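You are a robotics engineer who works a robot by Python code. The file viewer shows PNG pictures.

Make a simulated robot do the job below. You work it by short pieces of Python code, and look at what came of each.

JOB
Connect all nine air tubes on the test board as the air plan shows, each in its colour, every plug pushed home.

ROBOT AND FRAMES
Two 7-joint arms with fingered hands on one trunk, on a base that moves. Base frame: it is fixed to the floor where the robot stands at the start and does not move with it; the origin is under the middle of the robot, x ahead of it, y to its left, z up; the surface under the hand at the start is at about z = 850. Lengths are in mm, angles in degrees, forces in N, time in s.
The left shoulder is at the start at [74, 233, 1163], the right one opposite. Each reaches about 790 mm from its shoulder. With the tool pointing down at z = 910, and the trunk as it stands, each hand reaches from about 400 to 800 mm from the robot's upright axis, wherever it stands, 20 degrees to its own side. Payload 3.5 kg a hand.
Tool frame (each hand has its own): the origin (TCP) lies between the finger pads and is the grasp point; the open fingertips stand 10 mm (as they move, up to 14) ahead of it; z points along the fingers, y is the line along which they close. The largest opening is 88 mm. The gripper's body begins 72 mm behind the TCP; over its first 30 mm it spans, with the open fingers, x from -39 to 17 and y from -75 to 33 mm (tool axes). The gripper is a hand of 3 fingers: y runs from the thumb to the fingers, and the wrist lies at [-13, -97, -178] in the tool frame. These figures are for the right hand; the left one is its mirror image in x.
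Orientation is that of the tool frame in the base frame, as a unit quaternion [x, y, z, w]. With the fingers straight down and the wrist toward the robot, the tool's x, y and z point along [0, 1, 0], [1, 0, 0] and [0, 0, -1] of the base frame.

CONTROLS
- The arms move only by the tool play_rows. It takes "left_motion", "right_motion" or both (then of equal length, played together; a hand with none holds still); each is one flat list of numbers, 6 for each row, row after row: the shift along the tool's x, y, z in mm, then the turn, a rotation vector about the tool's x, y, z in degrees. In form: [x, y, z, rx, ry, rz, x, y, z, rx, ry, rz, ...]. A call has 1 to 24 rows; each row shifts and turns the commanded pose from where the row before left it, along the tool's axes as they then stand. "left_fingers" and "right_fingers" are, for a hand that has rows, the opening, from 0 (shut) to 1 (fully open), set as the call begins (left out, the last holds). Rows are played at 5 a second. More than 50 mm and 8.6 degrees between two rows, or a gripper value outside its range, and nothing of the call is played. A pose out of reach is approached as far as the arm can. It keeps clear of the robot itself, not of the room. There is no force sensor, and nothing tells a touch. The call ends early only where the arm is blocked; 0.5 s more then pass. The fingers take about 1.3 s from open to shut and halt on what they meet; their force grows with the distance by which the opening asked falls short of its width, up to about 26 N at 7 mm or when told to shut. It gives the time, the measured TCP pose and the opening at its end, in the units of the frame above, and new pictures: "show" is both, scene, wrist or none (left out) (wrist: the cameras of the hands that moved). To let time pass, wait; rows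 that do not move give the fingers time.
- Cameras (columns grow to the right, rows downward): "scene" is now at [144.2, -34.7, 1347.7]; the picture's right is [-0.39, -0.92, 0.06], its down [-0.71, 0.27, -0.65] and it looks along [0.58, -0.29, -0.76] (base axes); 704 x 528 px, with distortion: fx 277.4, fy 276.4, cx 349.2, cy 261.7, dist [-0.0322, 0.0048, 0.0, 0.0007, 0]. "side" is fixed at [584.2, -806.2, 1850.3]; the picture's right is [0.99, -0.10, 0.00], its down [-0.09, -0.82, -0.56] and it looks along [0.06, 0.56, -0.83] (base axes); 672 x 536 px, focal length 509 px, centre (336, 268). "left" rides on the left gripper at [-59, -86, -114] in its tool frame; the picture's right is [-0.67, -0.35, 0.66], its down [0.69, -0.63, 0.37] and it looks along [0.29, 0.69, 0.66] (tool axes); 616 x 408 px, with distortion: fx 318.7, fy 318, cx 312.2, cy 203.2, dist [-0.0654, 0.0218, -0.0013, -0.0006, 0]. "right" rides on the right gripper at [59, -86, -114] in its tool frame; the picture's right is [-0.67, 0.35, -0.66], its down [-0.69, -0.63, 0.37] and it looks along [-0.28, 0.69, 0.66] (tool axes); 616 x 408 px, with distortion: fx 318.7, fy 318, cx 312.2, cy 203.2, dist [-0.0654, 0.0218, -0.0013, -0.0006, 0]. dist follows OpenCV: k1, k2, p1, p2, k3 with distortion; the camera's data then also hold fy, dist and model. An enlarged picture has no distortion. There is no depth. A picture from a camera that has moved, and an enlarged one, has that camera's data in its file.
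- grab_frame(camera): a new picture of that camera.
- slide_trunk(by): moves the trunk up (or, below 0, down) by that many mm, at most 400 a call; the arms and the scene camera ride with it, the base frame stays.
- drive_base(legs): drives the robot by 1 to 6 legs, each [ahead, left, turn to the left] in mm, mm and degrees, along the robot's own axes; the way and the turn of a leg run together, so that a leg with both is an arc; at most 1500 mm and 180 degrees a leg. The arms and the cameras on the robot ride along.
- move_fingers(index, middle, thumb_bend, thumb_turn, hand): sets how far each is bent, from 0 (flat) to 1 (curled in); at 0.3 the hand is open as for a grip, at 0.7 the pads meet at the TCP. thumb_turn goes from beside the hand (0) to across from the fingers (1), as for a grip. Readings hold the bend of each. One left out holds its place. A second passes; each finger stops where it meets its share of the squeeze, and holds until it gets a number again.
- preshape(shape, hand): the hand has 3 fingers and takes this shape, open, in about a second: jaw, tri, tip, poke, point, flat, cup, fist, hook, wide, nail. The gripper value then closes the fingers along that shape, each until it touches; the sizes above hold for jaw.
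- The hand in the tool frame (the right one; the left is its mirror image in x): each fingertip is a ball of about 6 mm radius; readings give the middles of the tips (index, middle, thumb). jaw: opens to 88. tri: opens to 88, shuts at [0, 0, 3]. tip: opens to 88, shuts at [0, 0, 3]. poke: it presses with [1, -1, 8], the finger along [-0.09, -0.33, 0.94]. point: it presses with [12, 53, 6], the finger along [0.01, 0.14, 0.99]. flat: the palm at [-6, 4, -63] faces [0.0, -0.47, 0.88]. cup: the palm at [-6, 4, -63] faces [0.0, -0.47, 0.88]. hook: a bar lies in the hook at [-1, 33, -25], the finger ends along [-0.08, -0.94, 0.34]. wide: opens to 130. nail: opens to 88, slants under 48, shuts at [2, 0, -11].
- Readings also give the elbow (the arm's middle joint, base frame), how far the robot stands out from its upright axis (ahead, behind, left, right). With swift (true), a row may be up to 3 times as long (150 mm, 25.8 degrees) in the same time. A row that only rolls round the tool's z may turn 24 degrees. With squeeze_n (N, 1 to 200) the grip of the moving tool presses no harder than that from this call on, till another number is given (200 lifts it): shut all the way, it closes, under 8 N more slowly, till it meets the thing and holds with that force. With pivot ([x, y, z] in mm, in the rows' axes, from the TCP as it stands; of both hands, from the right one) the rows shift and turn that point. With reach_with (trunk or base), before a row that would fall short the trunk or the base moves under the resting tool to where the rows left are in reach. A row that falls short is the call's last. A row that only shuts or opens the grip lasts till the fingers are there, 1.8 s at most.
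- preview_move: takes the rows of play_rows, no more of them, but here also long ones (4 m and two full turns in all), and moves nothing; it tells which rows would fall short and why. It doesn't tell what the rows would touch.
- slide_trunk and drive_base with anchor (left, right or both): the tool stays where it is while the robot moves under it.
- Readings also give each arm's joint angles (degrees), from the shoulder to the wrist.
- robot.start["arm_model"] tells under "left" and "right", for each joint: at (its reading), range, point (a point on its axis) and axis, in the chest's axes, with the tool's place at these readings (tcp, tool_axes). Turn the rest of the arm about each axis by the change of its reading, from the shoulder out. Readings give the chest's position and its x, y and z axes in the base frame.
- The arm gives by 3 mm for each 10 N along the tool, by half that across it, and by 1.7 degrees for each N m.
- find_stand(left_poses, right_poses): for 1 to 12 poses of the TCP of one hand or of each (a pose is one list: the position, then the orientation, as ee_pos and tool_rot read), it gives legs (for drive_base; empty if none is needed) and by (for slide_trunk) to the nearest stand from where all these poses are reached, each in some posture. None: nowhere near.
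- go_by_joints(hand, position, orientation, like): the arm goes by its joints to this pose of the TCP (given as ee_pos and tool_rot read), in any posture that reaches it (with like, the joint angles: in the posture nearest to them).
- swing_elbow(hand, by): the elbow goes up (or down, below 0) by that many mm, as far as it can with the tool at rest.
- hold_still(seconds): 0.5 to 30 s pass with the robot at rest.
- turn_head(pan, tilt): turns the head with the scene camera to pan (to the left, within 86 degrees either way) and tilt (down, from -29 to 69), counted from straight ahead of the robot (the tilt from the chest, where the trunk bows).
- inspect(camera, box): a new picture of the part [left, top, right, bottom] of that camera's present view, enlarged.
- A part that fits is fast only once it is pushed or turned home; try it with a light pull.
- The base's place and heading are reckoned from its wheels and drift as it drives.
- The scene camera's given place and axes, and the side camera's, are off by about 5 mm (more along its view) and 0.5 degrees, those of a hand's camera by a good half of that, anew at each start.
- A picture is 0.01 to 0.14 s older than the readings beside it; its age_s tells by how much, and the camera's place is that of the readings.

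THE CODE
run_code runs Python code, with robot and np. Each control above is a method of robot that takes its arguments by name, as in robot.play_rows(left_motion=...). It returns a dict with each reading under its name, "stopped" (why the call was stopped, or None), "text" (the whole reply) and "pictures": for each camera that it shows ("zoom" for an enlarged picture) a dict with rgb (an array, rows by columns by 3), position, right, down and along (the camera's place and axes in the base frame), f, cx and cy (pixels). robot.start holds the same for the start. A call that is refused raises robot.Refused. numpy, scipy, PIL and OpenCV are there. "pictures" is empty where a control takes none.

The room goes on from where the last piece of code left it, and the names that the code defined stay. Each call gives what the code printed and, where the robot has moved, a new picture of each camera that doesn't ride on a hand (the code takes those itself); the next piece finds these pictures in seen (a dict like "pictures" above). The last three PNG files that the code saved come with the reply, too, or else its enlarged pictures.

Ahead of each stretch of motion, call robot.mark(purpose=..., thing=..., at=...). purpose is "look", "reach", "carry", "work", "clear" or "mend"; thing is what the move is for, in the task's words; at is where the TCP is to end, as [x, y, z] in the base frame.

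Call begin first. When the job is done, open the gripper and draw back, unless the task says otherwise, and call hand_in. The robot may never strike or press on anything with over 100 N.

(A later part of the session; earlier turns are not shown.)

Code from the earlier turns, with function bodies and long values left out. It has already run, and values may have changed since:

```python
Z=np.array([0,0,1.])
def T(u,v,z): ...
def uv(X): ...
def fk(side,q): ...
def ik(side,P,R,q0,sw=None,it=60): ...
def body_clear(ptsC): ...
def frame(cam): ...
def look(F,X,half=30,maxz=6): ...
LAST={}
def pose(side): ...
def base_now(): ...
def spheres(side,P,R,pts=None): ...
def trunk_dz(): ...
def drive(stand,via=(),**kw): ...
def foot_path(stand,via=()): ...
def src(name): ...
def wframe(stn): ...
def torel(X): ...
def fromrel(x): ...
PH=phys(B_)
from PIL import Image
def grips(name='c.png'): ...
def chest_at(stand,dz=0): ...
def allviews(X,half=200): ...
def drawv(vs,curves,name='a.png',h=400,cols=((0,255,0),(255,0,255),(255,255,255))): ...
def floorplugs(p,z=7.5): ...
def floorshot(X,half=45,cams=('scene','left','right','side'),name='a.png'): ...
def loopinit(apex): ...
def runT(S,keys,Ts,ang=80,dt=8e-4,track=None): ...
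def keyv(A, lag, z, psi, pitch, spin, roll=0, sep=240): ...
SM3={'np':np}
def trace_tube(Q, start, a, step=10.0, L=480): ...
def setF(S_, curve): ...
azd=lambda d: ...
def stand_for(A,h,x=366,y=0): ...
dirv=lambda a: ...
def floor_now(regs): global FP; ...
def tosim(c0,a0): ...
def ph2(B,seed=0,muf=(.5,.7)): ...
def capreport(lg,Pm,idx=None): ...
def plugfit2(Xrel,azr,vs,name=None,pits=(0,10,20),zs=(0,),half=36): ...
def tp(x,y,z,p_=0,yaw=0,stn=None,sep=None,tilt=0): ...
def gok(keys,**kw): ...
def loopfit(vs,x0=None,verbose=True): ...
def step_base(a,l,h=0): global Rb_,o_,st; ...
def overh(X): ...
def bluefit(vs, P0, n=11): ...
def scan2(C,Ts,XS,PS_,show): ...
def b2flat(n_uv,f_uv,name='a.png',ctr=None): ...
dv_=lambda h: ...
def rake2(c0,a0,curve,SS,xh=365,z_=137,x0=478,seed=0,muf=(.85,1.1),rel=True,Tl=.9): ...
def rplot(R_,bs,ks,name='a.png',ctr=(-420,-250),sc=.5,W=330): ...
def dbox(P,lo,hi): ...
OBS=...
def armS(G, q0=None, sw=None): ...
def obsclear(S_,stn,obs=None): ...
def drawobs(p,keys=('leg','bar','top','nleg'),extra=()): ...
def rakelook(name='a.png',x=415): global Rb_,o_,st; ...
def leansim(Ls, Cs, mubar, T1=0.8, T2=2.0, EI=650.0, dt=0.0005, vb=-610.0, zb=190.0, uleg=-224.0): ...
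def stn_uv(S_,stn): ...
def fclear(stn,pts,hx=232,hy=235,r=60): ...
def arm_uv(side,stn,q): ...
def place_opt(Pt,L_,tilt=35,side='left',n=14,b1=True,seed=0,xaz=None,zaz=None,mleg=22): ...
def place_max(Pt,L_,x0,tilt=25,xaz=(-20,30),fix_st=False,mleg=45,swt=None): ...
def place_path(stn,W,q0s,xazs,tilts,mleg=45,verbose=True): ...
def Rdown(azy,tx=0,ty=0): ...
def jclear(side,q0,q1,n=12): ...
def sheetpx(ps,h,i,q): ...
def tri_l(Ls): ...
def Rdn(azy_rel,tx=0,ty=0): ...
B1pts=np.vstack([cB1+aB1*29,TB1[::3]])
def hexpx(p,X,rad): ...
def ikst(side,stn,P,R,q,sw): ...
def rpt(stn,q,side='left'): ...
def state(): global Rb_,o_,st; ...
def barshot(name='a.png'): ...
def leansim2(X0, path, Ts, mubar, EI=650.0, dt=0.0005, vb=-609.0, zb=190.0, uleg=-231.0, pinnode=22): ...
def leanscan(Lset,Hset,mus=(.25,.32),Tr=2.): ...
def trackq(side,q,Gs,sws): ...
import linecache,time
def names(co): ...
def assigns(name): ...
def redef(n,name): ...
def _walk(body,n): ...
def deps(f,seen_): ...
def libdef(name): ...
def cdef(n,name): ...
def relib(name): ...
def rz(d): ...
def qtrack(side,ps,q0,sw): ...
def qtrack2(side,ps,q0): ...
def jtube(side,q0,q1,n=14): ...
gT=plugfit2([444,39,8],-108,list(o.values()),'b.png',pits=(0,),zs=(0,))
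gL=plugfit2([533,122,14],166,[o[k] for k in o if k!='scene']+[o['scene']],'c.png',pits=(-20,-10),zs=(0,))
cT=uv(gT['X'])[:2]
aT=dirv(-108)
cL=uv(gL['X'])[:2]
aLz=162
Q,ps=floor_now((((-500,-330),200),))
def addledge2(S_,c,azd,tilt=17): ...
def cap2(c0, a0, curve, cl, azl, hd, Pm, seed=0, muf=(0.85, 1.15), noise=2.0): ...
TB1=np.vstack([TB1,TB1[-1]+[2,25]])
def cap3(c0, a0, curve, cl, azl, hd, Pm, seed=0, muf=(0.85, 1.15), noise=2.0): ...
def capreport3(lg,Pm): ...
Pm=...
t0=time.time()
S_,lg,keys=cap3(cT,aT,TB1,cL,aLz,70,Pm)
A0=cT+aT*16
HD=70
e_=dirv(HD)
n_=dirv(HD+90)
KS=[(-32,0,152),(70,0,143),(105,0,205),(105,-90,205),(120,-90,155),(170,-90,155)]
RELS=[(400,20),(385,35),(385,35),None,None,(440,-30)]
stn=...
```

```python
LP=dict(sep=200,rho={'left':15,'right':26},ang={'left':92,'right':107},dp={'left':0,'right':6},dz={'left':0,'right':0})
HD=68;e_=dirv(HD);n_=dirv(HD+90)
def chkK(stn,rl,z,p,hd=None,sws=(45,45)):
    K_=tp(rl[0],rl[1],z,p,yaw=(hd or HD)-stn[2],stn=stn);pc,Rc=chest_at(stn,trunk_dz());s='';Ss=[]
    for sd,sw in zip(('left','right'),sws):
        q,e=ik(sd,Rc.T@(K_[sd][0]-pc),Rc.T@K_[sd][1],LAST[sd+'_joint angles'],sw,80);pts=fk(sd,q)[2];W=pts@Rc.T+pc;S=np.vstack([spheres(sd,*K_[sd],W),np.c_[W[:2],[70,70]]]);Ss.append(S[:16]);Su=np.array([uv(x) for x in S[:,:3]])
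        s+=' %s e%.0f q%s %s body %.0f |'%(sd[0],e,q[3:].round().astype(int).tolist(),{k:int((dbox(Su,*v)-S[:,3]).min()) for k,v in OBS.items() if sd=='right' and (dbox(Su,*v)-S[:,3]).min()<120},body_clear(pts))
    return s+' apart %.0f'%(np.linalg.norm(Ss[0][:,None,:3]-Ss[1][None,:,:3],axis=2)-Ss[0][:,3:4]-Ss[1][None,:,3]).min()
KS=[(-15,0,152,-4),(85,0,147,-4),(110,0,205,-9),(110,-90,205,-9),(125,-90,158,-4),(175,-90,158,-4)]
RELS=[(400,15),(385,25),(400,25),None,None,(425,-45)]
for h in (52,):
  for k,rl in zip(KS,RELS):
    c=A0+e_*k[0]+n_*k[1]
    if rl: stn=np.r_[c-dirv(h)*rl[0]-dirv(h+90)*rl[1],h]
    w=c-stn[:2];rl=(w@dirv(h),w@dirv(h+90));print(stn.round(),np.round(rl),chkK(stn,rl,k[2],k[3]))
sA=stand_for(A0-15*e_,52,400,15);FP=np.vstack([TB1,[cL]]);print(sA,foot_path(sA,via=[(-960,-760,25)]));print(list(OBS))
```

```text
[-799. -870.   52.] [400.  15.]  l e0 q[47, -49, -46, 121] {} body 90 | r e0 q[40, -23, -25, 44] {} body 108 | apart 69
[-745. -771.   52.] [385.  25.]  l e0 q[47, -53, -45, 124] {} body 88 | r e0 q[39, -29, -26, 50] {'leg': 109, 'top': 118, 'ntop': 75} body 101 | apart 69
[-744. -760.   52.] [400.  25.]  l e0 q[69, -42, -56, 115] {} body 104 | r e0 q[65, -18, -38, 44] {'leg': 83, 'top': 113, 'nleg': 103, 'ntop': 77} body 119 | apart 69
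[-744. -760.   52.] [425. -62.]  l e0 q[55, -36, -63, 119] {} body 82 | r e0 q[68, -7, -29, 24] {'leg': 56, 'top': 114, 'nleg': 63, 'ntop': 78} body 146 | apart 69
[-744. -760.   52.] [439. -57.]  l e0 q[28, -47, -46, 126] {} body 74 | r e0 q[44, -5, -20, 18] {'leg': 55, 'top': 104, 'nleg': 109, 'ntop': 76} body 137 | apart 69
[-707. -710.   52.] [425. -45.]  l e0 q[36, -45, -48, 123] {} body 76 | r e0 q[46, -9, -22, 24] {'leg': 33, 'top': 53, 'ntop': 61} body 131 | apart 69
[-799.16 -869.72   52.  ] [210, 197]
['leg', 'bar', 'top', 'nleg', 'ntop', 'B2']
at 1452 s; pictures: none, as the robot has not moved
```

```python
robot.mark(purpose='mend',thing='blue tube on the floor',at=T(*(A0-15*e_),212).round().tolist())
r=gok([tp(402,15,212,-4,yaw=16)],step=22)
S_,qs=armS({s_:pose(s_) for s_ in ('left','right')});print([obsclear(S_,s_) for s_ in ((-960,-760,25),(-880,-820,38),sA)])
if r and min(obsclear(S_,sA).values())>40:
    r=drive(sA,via=[(-950,-740,24)]);st=base_now();o_,Rb_=wframe(st);print(r.get('stopped'))
    vs=allviews(fromrel([400,15,110]),170)[:3];LC,LX=loopfit(vs,loopinit(fromrel([385,15,50])));drawv(vs,[LC],'a.png');grips('c.png')
    o=floorshot(T(*cT,8),45,('scene','left','right'),'b.png');pl=floorplugs(o['scene'],z=8)
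```

```text
left 8 rows t 1454.2 tcp rel [374.  111.7 216.2] miss [-0.3  0.7  1.2] 0.4 deg grip 0.0 q [ 36  26 -75  76 -17 -70 126] elbow [217. 324. 582.]
right 8 rows t 1454.2 tcp rel [428.6 -81.  215.4] miss [-0.9 -0.7  0.5] 0.3 deg grip 0.2 q [ 43  23 -66  71  -1 -49  56] elbow [ 252. -303.  581.]
[{'leg': 243, 'bar': 284, 'top': 348, 'nleg': 278, 'ntop': 308, 'B2': 321}, {'leg': 169, 'bar': 245, 'top': 287, 'nleg': 167, 'ntop': 208, 'B2': 288}, {'leg': 80, 'bar': 236, 'top': 203, 'nleg': 78, 'ntop': 121, 'B2': 265}]
t 1458.5 base [-792.38 -867.67   53.73] L [-662.75 -503.    217.3 ] R [-474.29 -570.65  215.5 ]
None
loop (robot frame): [[373, 111, 214], [369, 104, 142], [373, 76, 73], [377, 49, 49], [384, 17, 41], [393, -15, 55], [400, -37, 84], [414, -59, 154], [432, -76, 216]] lowest [382.  23.  41.] len 438 seen [50, 42, 47]
left 0.0 [0.71, 0.7, 0.7, 1.0] [[-6.8, -0.1, 3.3], [6.4, 3.7, 5.0], [0.0, -9.0, 3.4]]
right 0.2 [0.72, 0.71, 0.7, 1.0] [[7.2, -2.7, 1.4], [-6.2, -0.3, 3.2], [0.8, 0.8, 2.6]]
  plug rel [551.   5.   8.] uv [-471. -421.    8.] nose az 169
  plug rel [428.  24.   8.] uv [-559. -509.    8.] nose az -107
at 1459 s; pictures: scene, side, a.png, c.png, b.png
```

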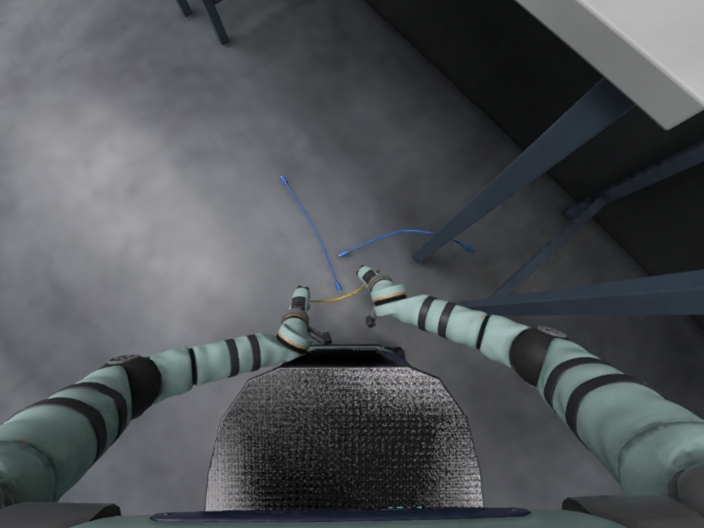

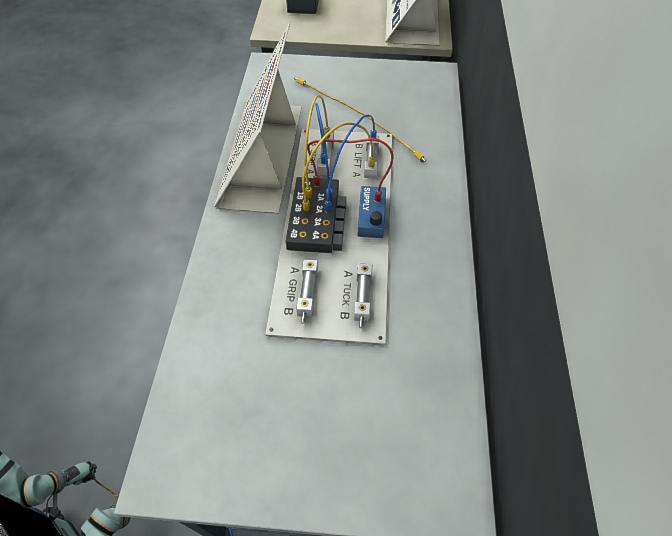

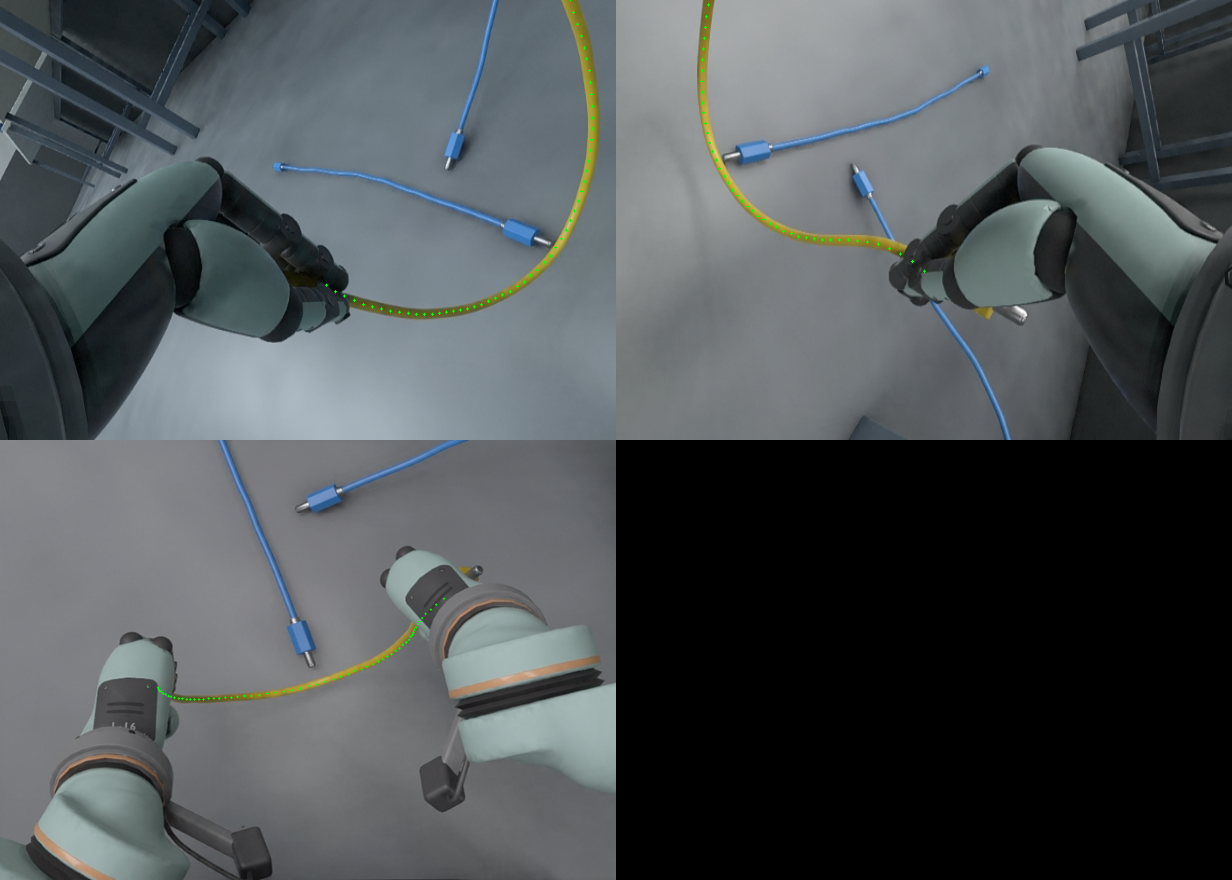

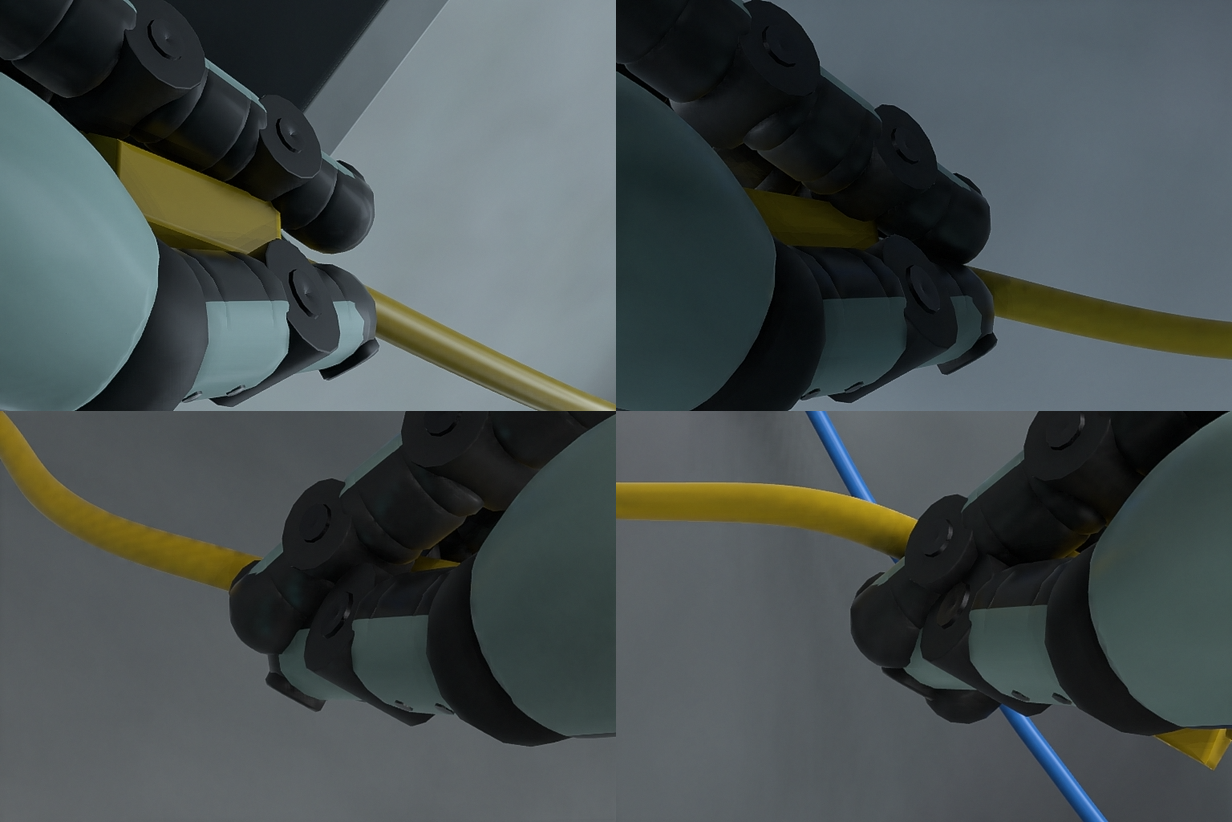

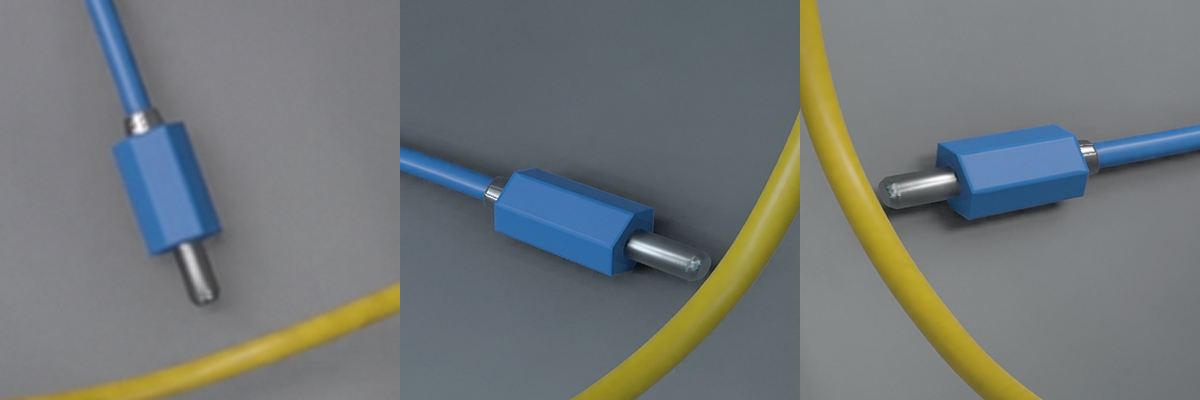

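```python
o=floorshot(fromrel([428,24,8]),40,('scene','left','right'),'b.png');gT=plugfit2([428,24,8],199,list(o.values()),None,pits=(0,))
robot.mark(purpose='mend',thing='blue tube on the floor',at=fromrel([495,30,157]).round().tolist())
r=gok([tp(399,2,185,-4,yaw=16),tp(399,2,158,-4,yaw=16)],step=14)
def look3(X,half=60):
    o=floorshot(X,half,('scene','left','right'),'b.png');return list(o.values())
vs=allviews(fromrel([400,15,80]),150)[:3];LC,LX=loopfit(vs,loopinit(fromrel([382,8,3])));drawv(vs,[LC],'a.png');look3(fromrel([405,15,8]))
```

```text
plug rel [427.4  23.5   7. ] pitch 0.2 az rel 200 inl 0.73 n 130 [[0.0, 0.0], [2.1, 0.9], [0.0, 0.2]]
left 7 rows t 1460.4 tcp rel [372.8  99.4 160.7] miss [-0.1  2.1 -0.3] 0.4 deg grip 0.0 q [ 39  14 -78  51 -26 -60 134] elbow [216. 262. 568.]
right 7 rows t 1460.4 tcp rel [424.6 -95.1 161. ] miss [ 0.1 -2.6  0.1] 0.2 deg grip 0.2 q [ 44  15 -66  49 -14 -34  60] elbow [ 253. -263.  571.]
loop (robot frame): [[375, 100, 158], [370, 100, 83], [370, 60, 24], [377, 28, 7], [387, -7, -1], [398, -42, 5], [407, -68, 26], [418, -83, 96], [429, -91, 162]] lowest [387.  -7.  -1.] len 441 seen [47, 41, 33]
at 1460 s; pictures: scene, side, a.png, b.png
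```

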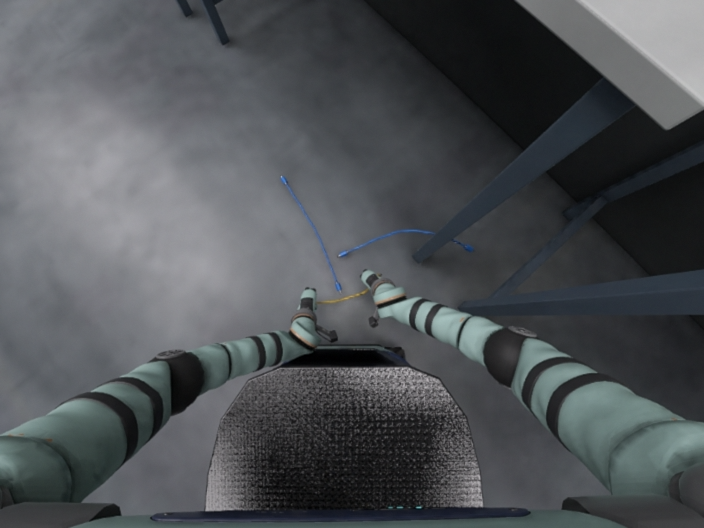

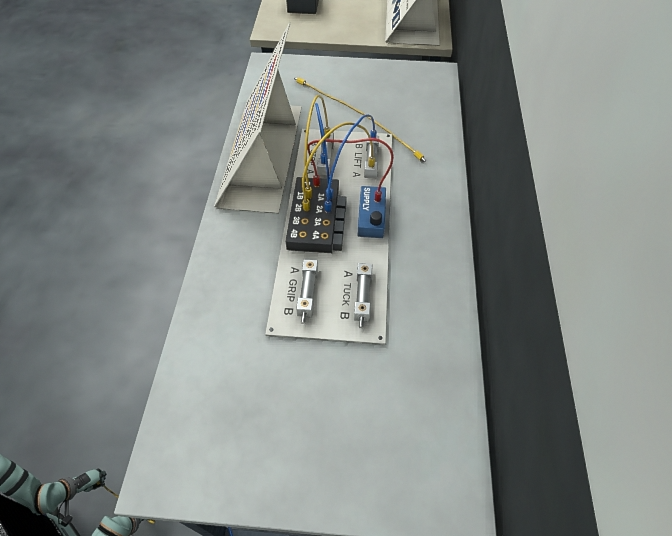

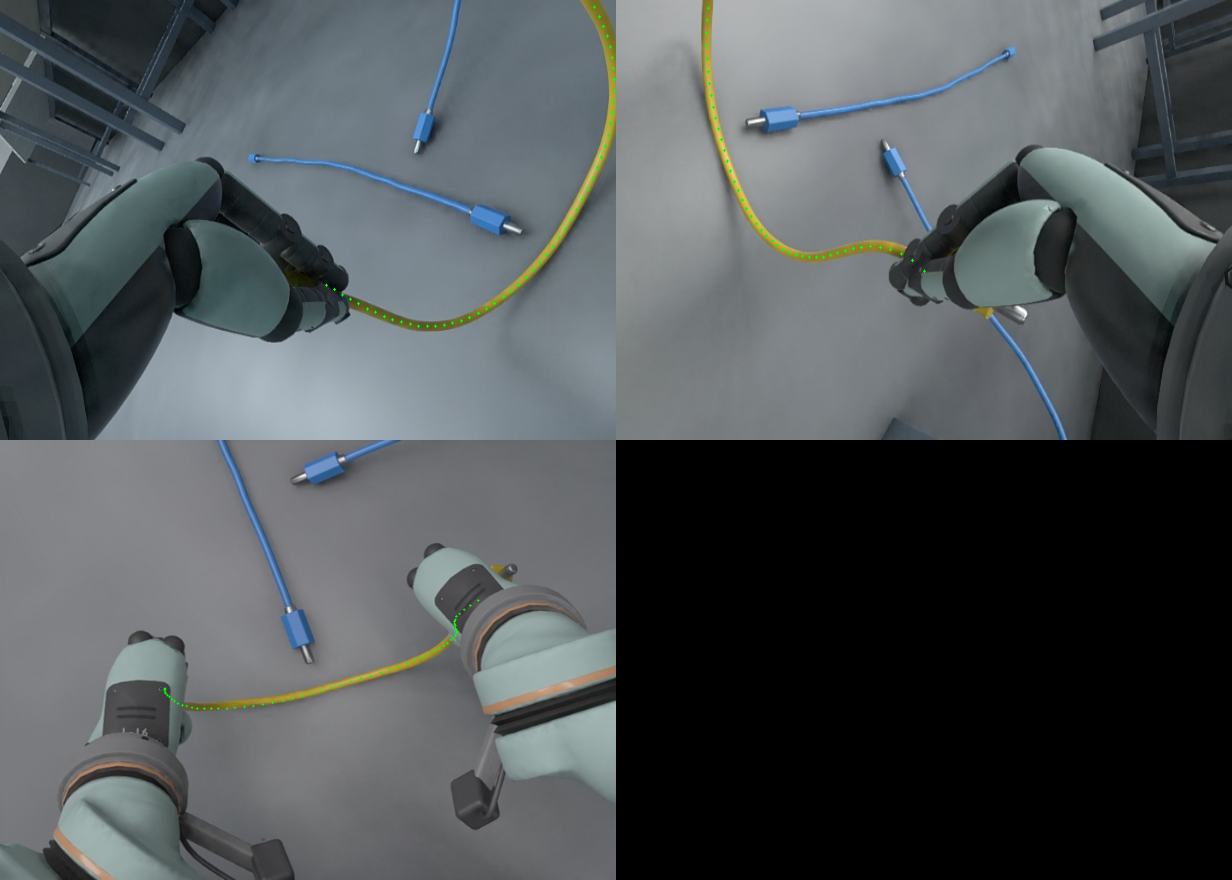

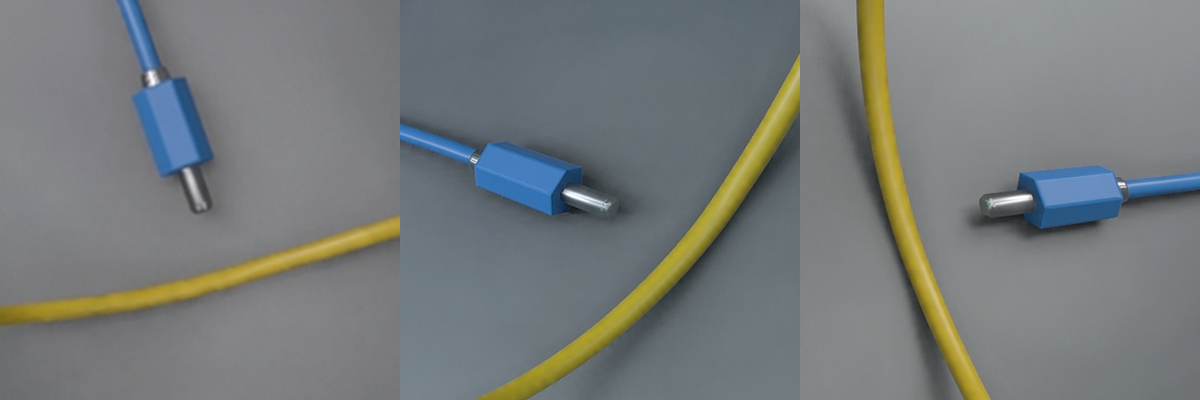

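```python
XT=gT['X'].copy();step_base(94,32)
v3=look3(XT,50);vs=allviews(XT+Z*60,150)[:3];LC,LX=loopfit(vs,loopinit(XT+Z*-4+gT['a']*20));drawv(vs,[LC],'a.png')
gT=plugfit2(torel(XT),200,v3,None,pits=(0,10));print(torel(pose('left')[0]),torel(pose('right')[0]))
```

```text
t 1462.0 [-762.22 -775.77   53.63] None
loop (robot frame): [[376, 101, 158], [362, 90, 87], [333, 49, 32], [323, 18, 14], [326, -16, 7], [343, -45, 15], [368, -62, 36], [407, -72, 98], [433, -87, 162]] lowest [326. -16.   7.] len 441 seen [25, 29, 47]
plug rel [350.7  -1.5  12.3] pitch 4.6 az rel 200 inl 0.64 n 73 [[0.0, 0.0], [-1.4, 1.3]]
[373.95 101.31 160.5 ] [428.64 -91.23 160.9 ]
at 1462 s; pictures: scene, side, b.png, a.png
```

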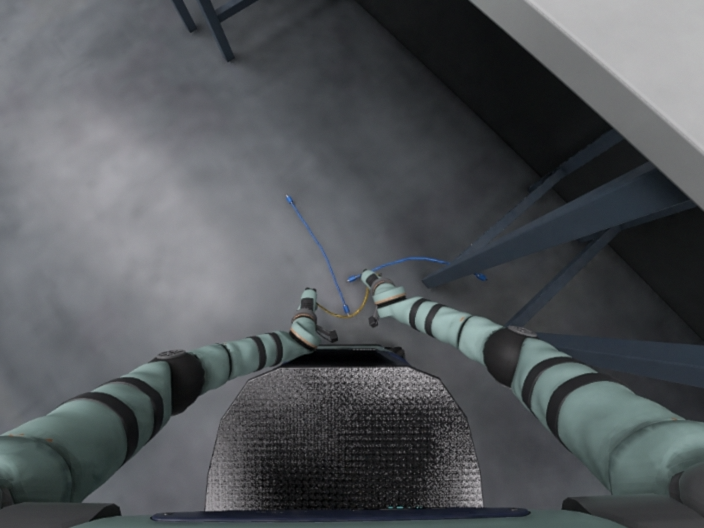

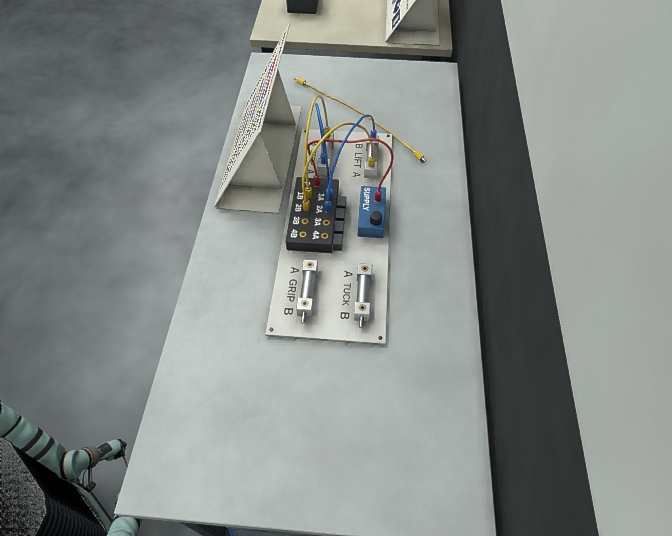

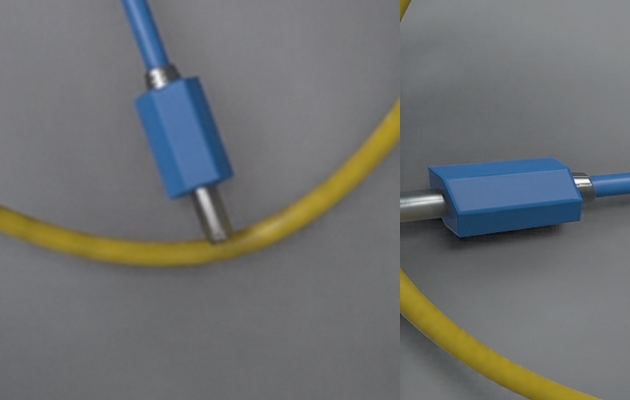

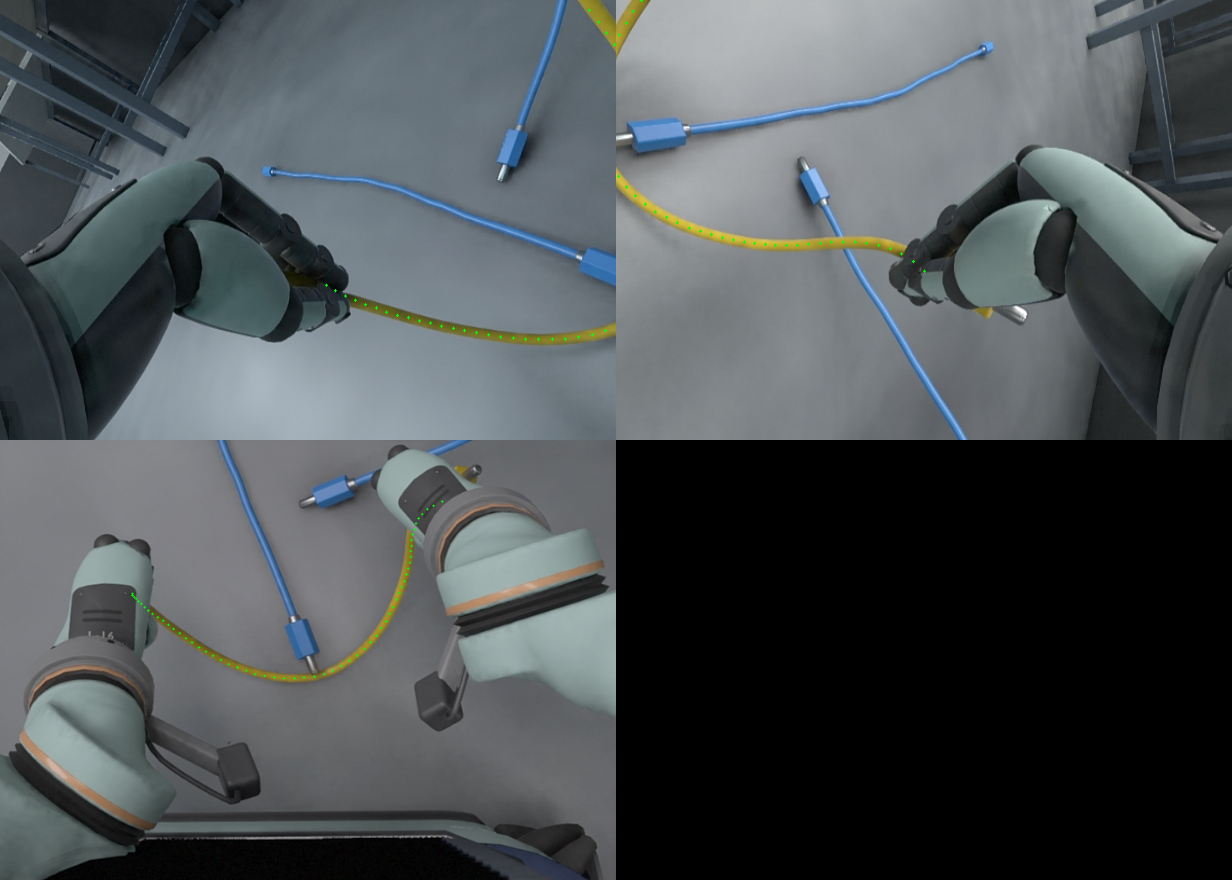

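```python
XT=gT['X'].copy();r=gok([tp(397,2,143,-4,yaw=16),tp(412,7,142,-4,yaw=16)],step=7)
def plugloop(XT,azr=200,pits=(0,10),half=45):
    global gT,LC,LX,vs
    v3=look3(XT,half);vs=allviews(XT+Z*60,150)[:3];gT=plugfit2(torel(XT),azr,v3,None,pits=pits)
    LC,LX=loopfit(vs,loopinit(gT['X']+Z*-5+gT['a']*20));drawv(vs,[LC],'a.png');n=np.cross(Z,gT['a']);n/=np.linalg.norm(n);i=np.abs((LC-gT['X'])@n+1e3*(LC[:,2]>gT['X'][2]+40)).argmin()
    print('loop at s=%.0f, dz %.0f; hands'%((LC[i]-gT['X'])@gT['a'],(LC[i]-gT['X'])[2]),torel((pose('left')[0]+pose('right')[0])/2).round())
plugloop(XT)
```

```text
left 8 rows t 1464.1 tcp rel [385.2 102.9 144.5] miss [ 0.5  0.5 -0.5] 0.2 deg grip 0.0 q [ 41  10 -78  40 -29 -54 138] elbow [229. 244. 567.]
right 8 rows t 1464.1 tcp rel [439.3 -87.7 145.5] miss [-0.6  0.1  0.6] 0.4 deg grip 0.2 q [ 47   9 -65  36 -22 -26  64] elbow [ 267. -227.  577.]
plug rel [350.7  -2.4   6.3] pitch 2.4 az rel 202 inl 0.67 n 66 [[0.0, 0.0], [-1.7, 0.4]]
loop (robot frame): [[387, 103, 142], [370, 93, 72], [340, 51, 20], [332, 19, 4], [335, -17, -2], [353, -46, 4], [378, -64, 23], [416, -73, 85], [444, -83, 146]] lowest [335. -17.  -2.] len 438 seen [25, 27, 46]
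loop at s=19, dz -8; hands [412.   8. 145.]
at 1464 s; pictures: scene, side, b.png, a.png
```

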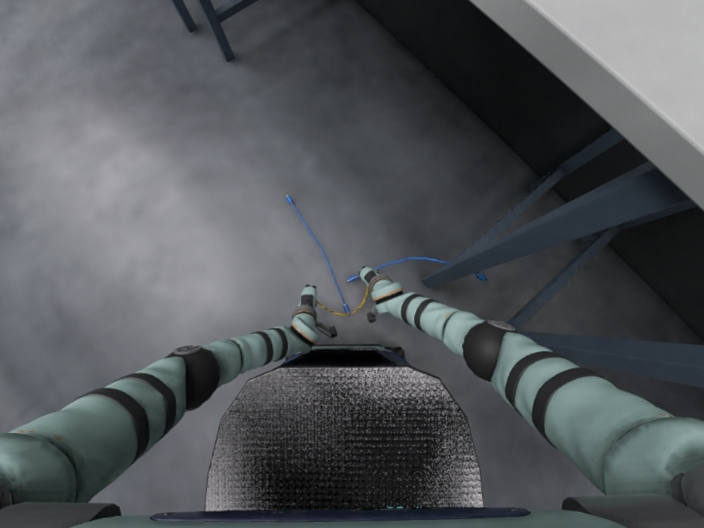

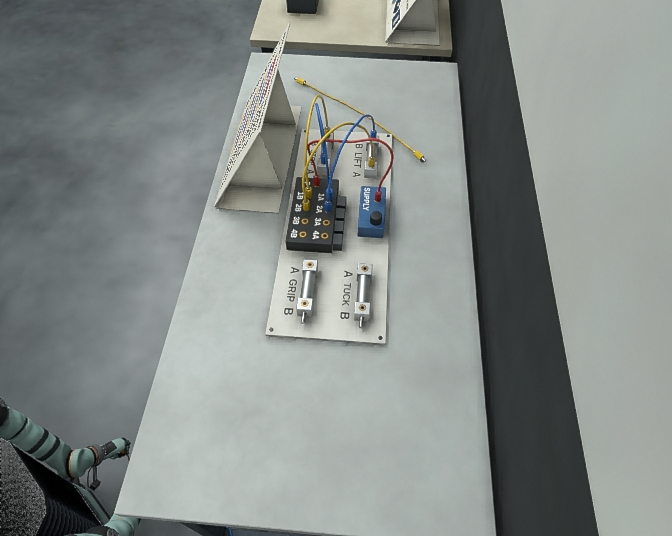

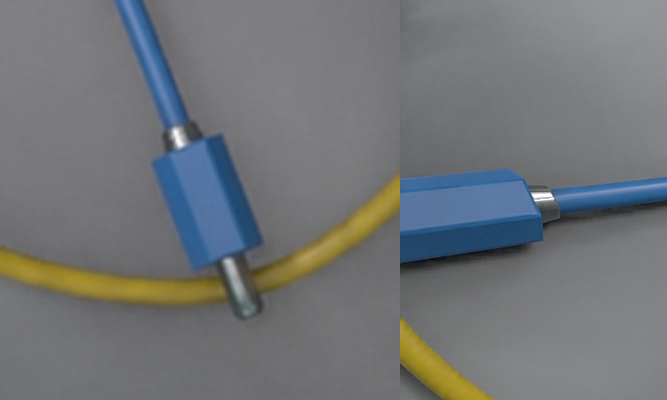

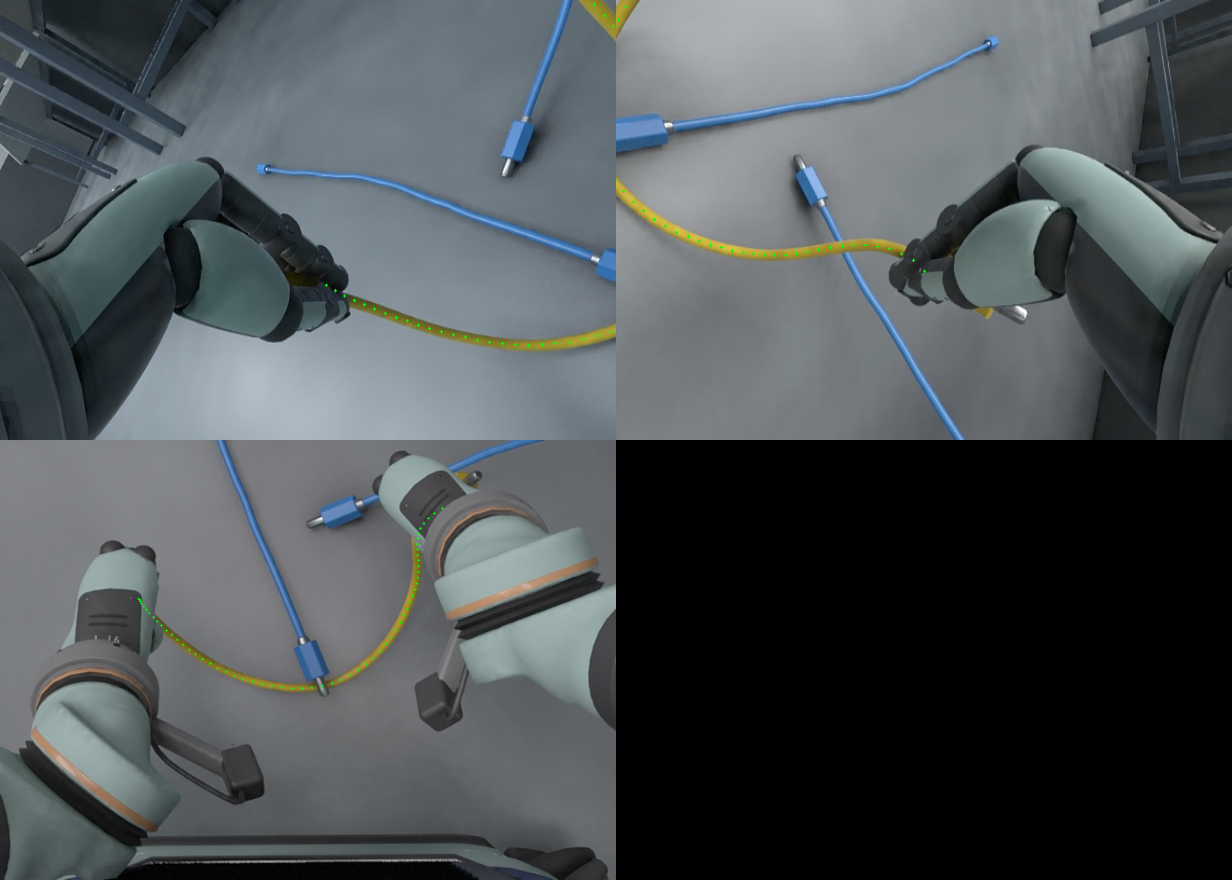

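```python
XT=gT['X'].copy();robot.mark(purpose='mend',thing='blue tube on the floor',at=fromrel([412,8,205]).round().tolist())
r=gok([tp(418,9,146,-4,yaw=16),tp(414,8,175,-5,yaw=16),tp(412,7,204,-6,yaw=16)],step=7)
plugloop(XT+Z*33-gT['a']*18,pits=(10,20),half=60)
o=floorshot(fromrel([455,-27,13]),36,('left','right','scene'),'c.png');gL=plugfit2([455,-27,13],109,list(o.values()),'c.png',pits=(-17,))
```

```text
left 13 rows t 1467.5 tcp rel [384.1 102.2 207.3] miss [ 0.5 -0.7  0.3] 0.1 deg grip 0.0 q [ 36  22 -73  70 -21 -69 126] elbow [217. 309. 573.]
right 13 rows t 1467.5 tcp rel [439.4 -88.9 206.9] miss [ 0.4 -0.6  0. ] 0.1 deg grip 0.2 q [ 42  22 -64  67  -6 -44  56] elbow [ 255. -304.  582.]
plug rel [368.    1.1  42.9] pitch 24.2 az rel 201 inl 0.75 n 99 [[0.0, 0.0], [2.2, -0.4], [-1.7, 0.8]]
loop (robot frame): [[386, 102, 205], [373, 89, 134], [354, 49, 74], [349, 19, 53], [354, -14, 44], [372, -42, 54], [392, -58, 79], [420, -69, 146], [444, -84, 208]] lowest [354. -14.  44.] len 437 seen [28, 39, 49]
loop at s=17, dz 1; hands [412.   7. 207.]
plug rel [457.5 -25.4  11.9] pitch -17.3 az rel 111 inl 0.84 n 115 [[0.0, 0.0], [0.1, 1.0], [-1.3, -2.4]]
at 1468 s; pictures: scene, side, b.png, a.png, c.png
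```

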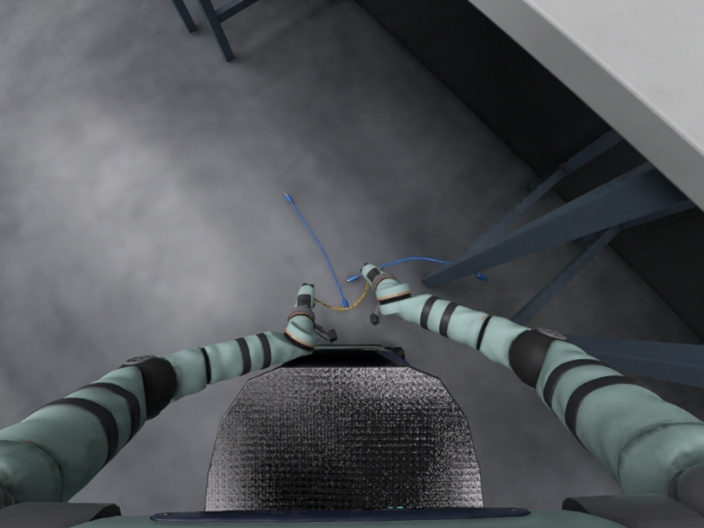

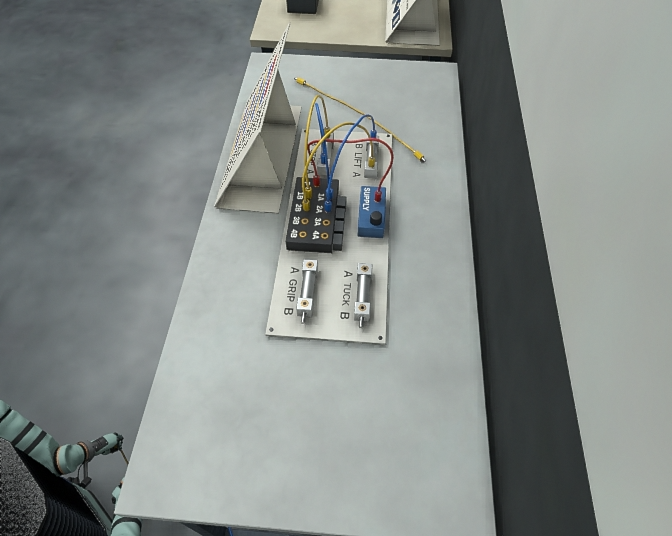

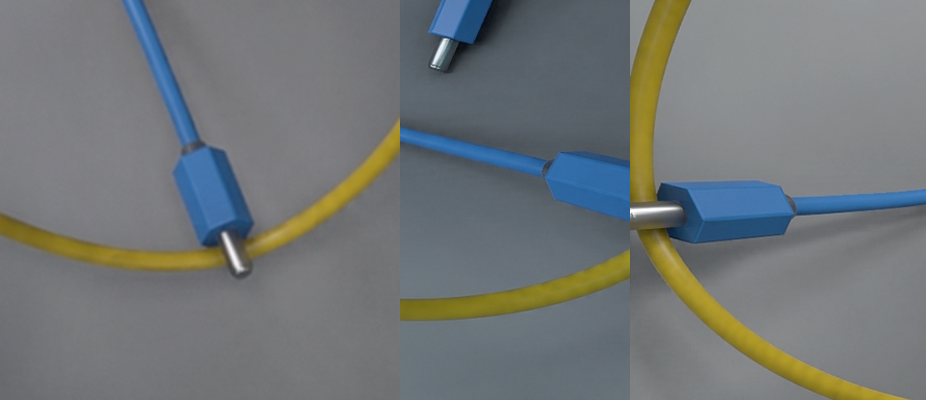

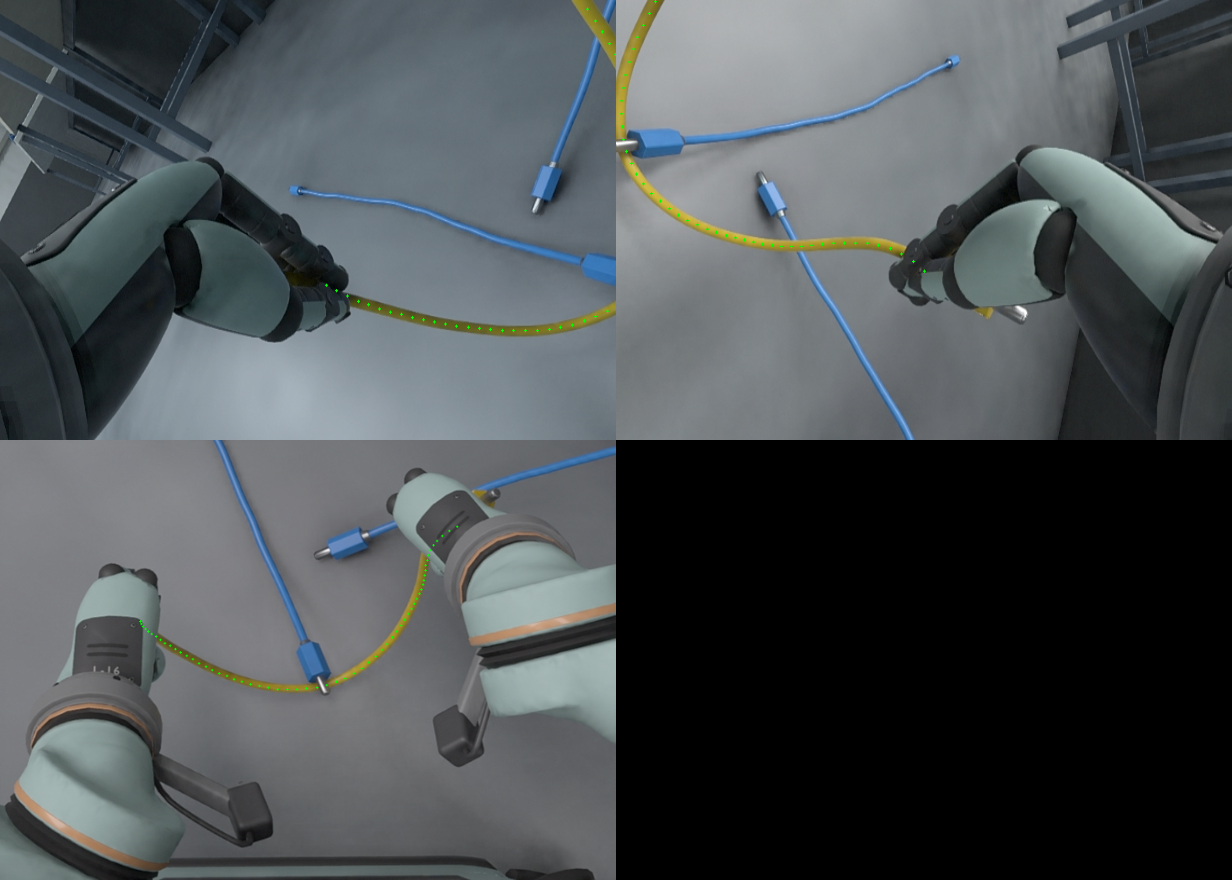

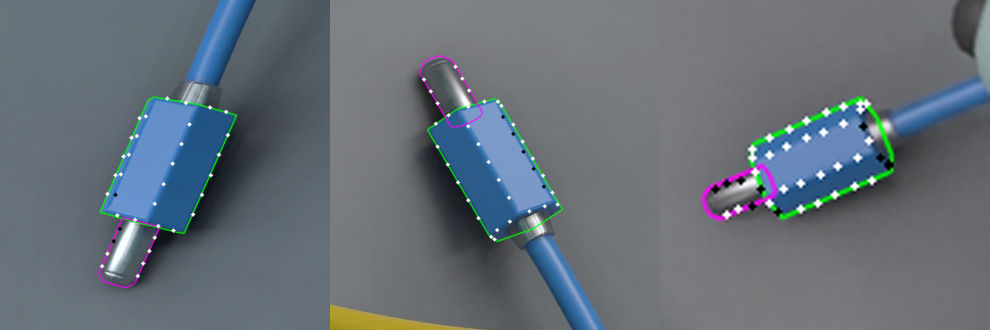

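```python
print(chkK(st,(463,-66),232,-7,hd=st[2]+16))
XT=gT['X'].copy();robot.mark(purpose='mend',thing='blue tube on the floor',at=fromrel([463,-64,232]).round().tolist())
r=gok([tp(436,15,230,-7,yaw=16),tp(450,-25,232,-7,yaw=16),tp(461,-62,232,-7,yaw=16)],step=8)
p=look(frame('scene'),fromrel([430,-45,50]),110);pl=floorplugs(p,z=65)
plugloop(fromrel([415,-66,65]),azr=215,pits=(20,32),half=70)
```

```text
l e0 q[62, -26, -64, 108] {} body 99 | r e0 q[71, 8, -36, 14] {'leg': 55, 'nleg': 67, 'ntop': 93} body 160 | apart 69
left 19 rows t 1471.7 tcp rel [433.6  33.2 234.9] miss [ 0.7 -0.3 -0.1] 0.3 deg grip 0.0 q [ 43  13 -70  66 -14 -73 119] elbow [245. 256. 569.]
right 19 rows t 1471.7 tcp rel [ 489.5 -157.1  233.3] miss [ 0.5  0.9 -1.6] 0.4 deg grip 0.2 q [ 45  34 -64  74   2 -40  51] elbow [ 274. -359.  606.]
  plug rel [452. -21.  65.] uv [-478. -425.   65.] nose az 111
  plug rel [426. -58.  65.] uv [-463. -467.   65.] nose az -88
plug rel [425.  -60.9  61. ] pitch 33.2 az rel 242 inl 0.68 n 109 [[0.0, 0.0], [2.9, -0.4], [-0.9, 0.5]]
loop (robot frame): [[436, 33, 232], [426, 20, 162], [412, -18, 101], [408, -47, 78], [413, -79, 69], [429, -108, 79], [447, -126, 104], [473, -138, 173], [494, -153, 235]] lowest [413. -79.  69.] len 433 seen [31, 42, 44]
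loop at s=22, dz 8; hands [462. -62. 234.]
at 1472 s; pictures: scene, side, b.png, a.png
```

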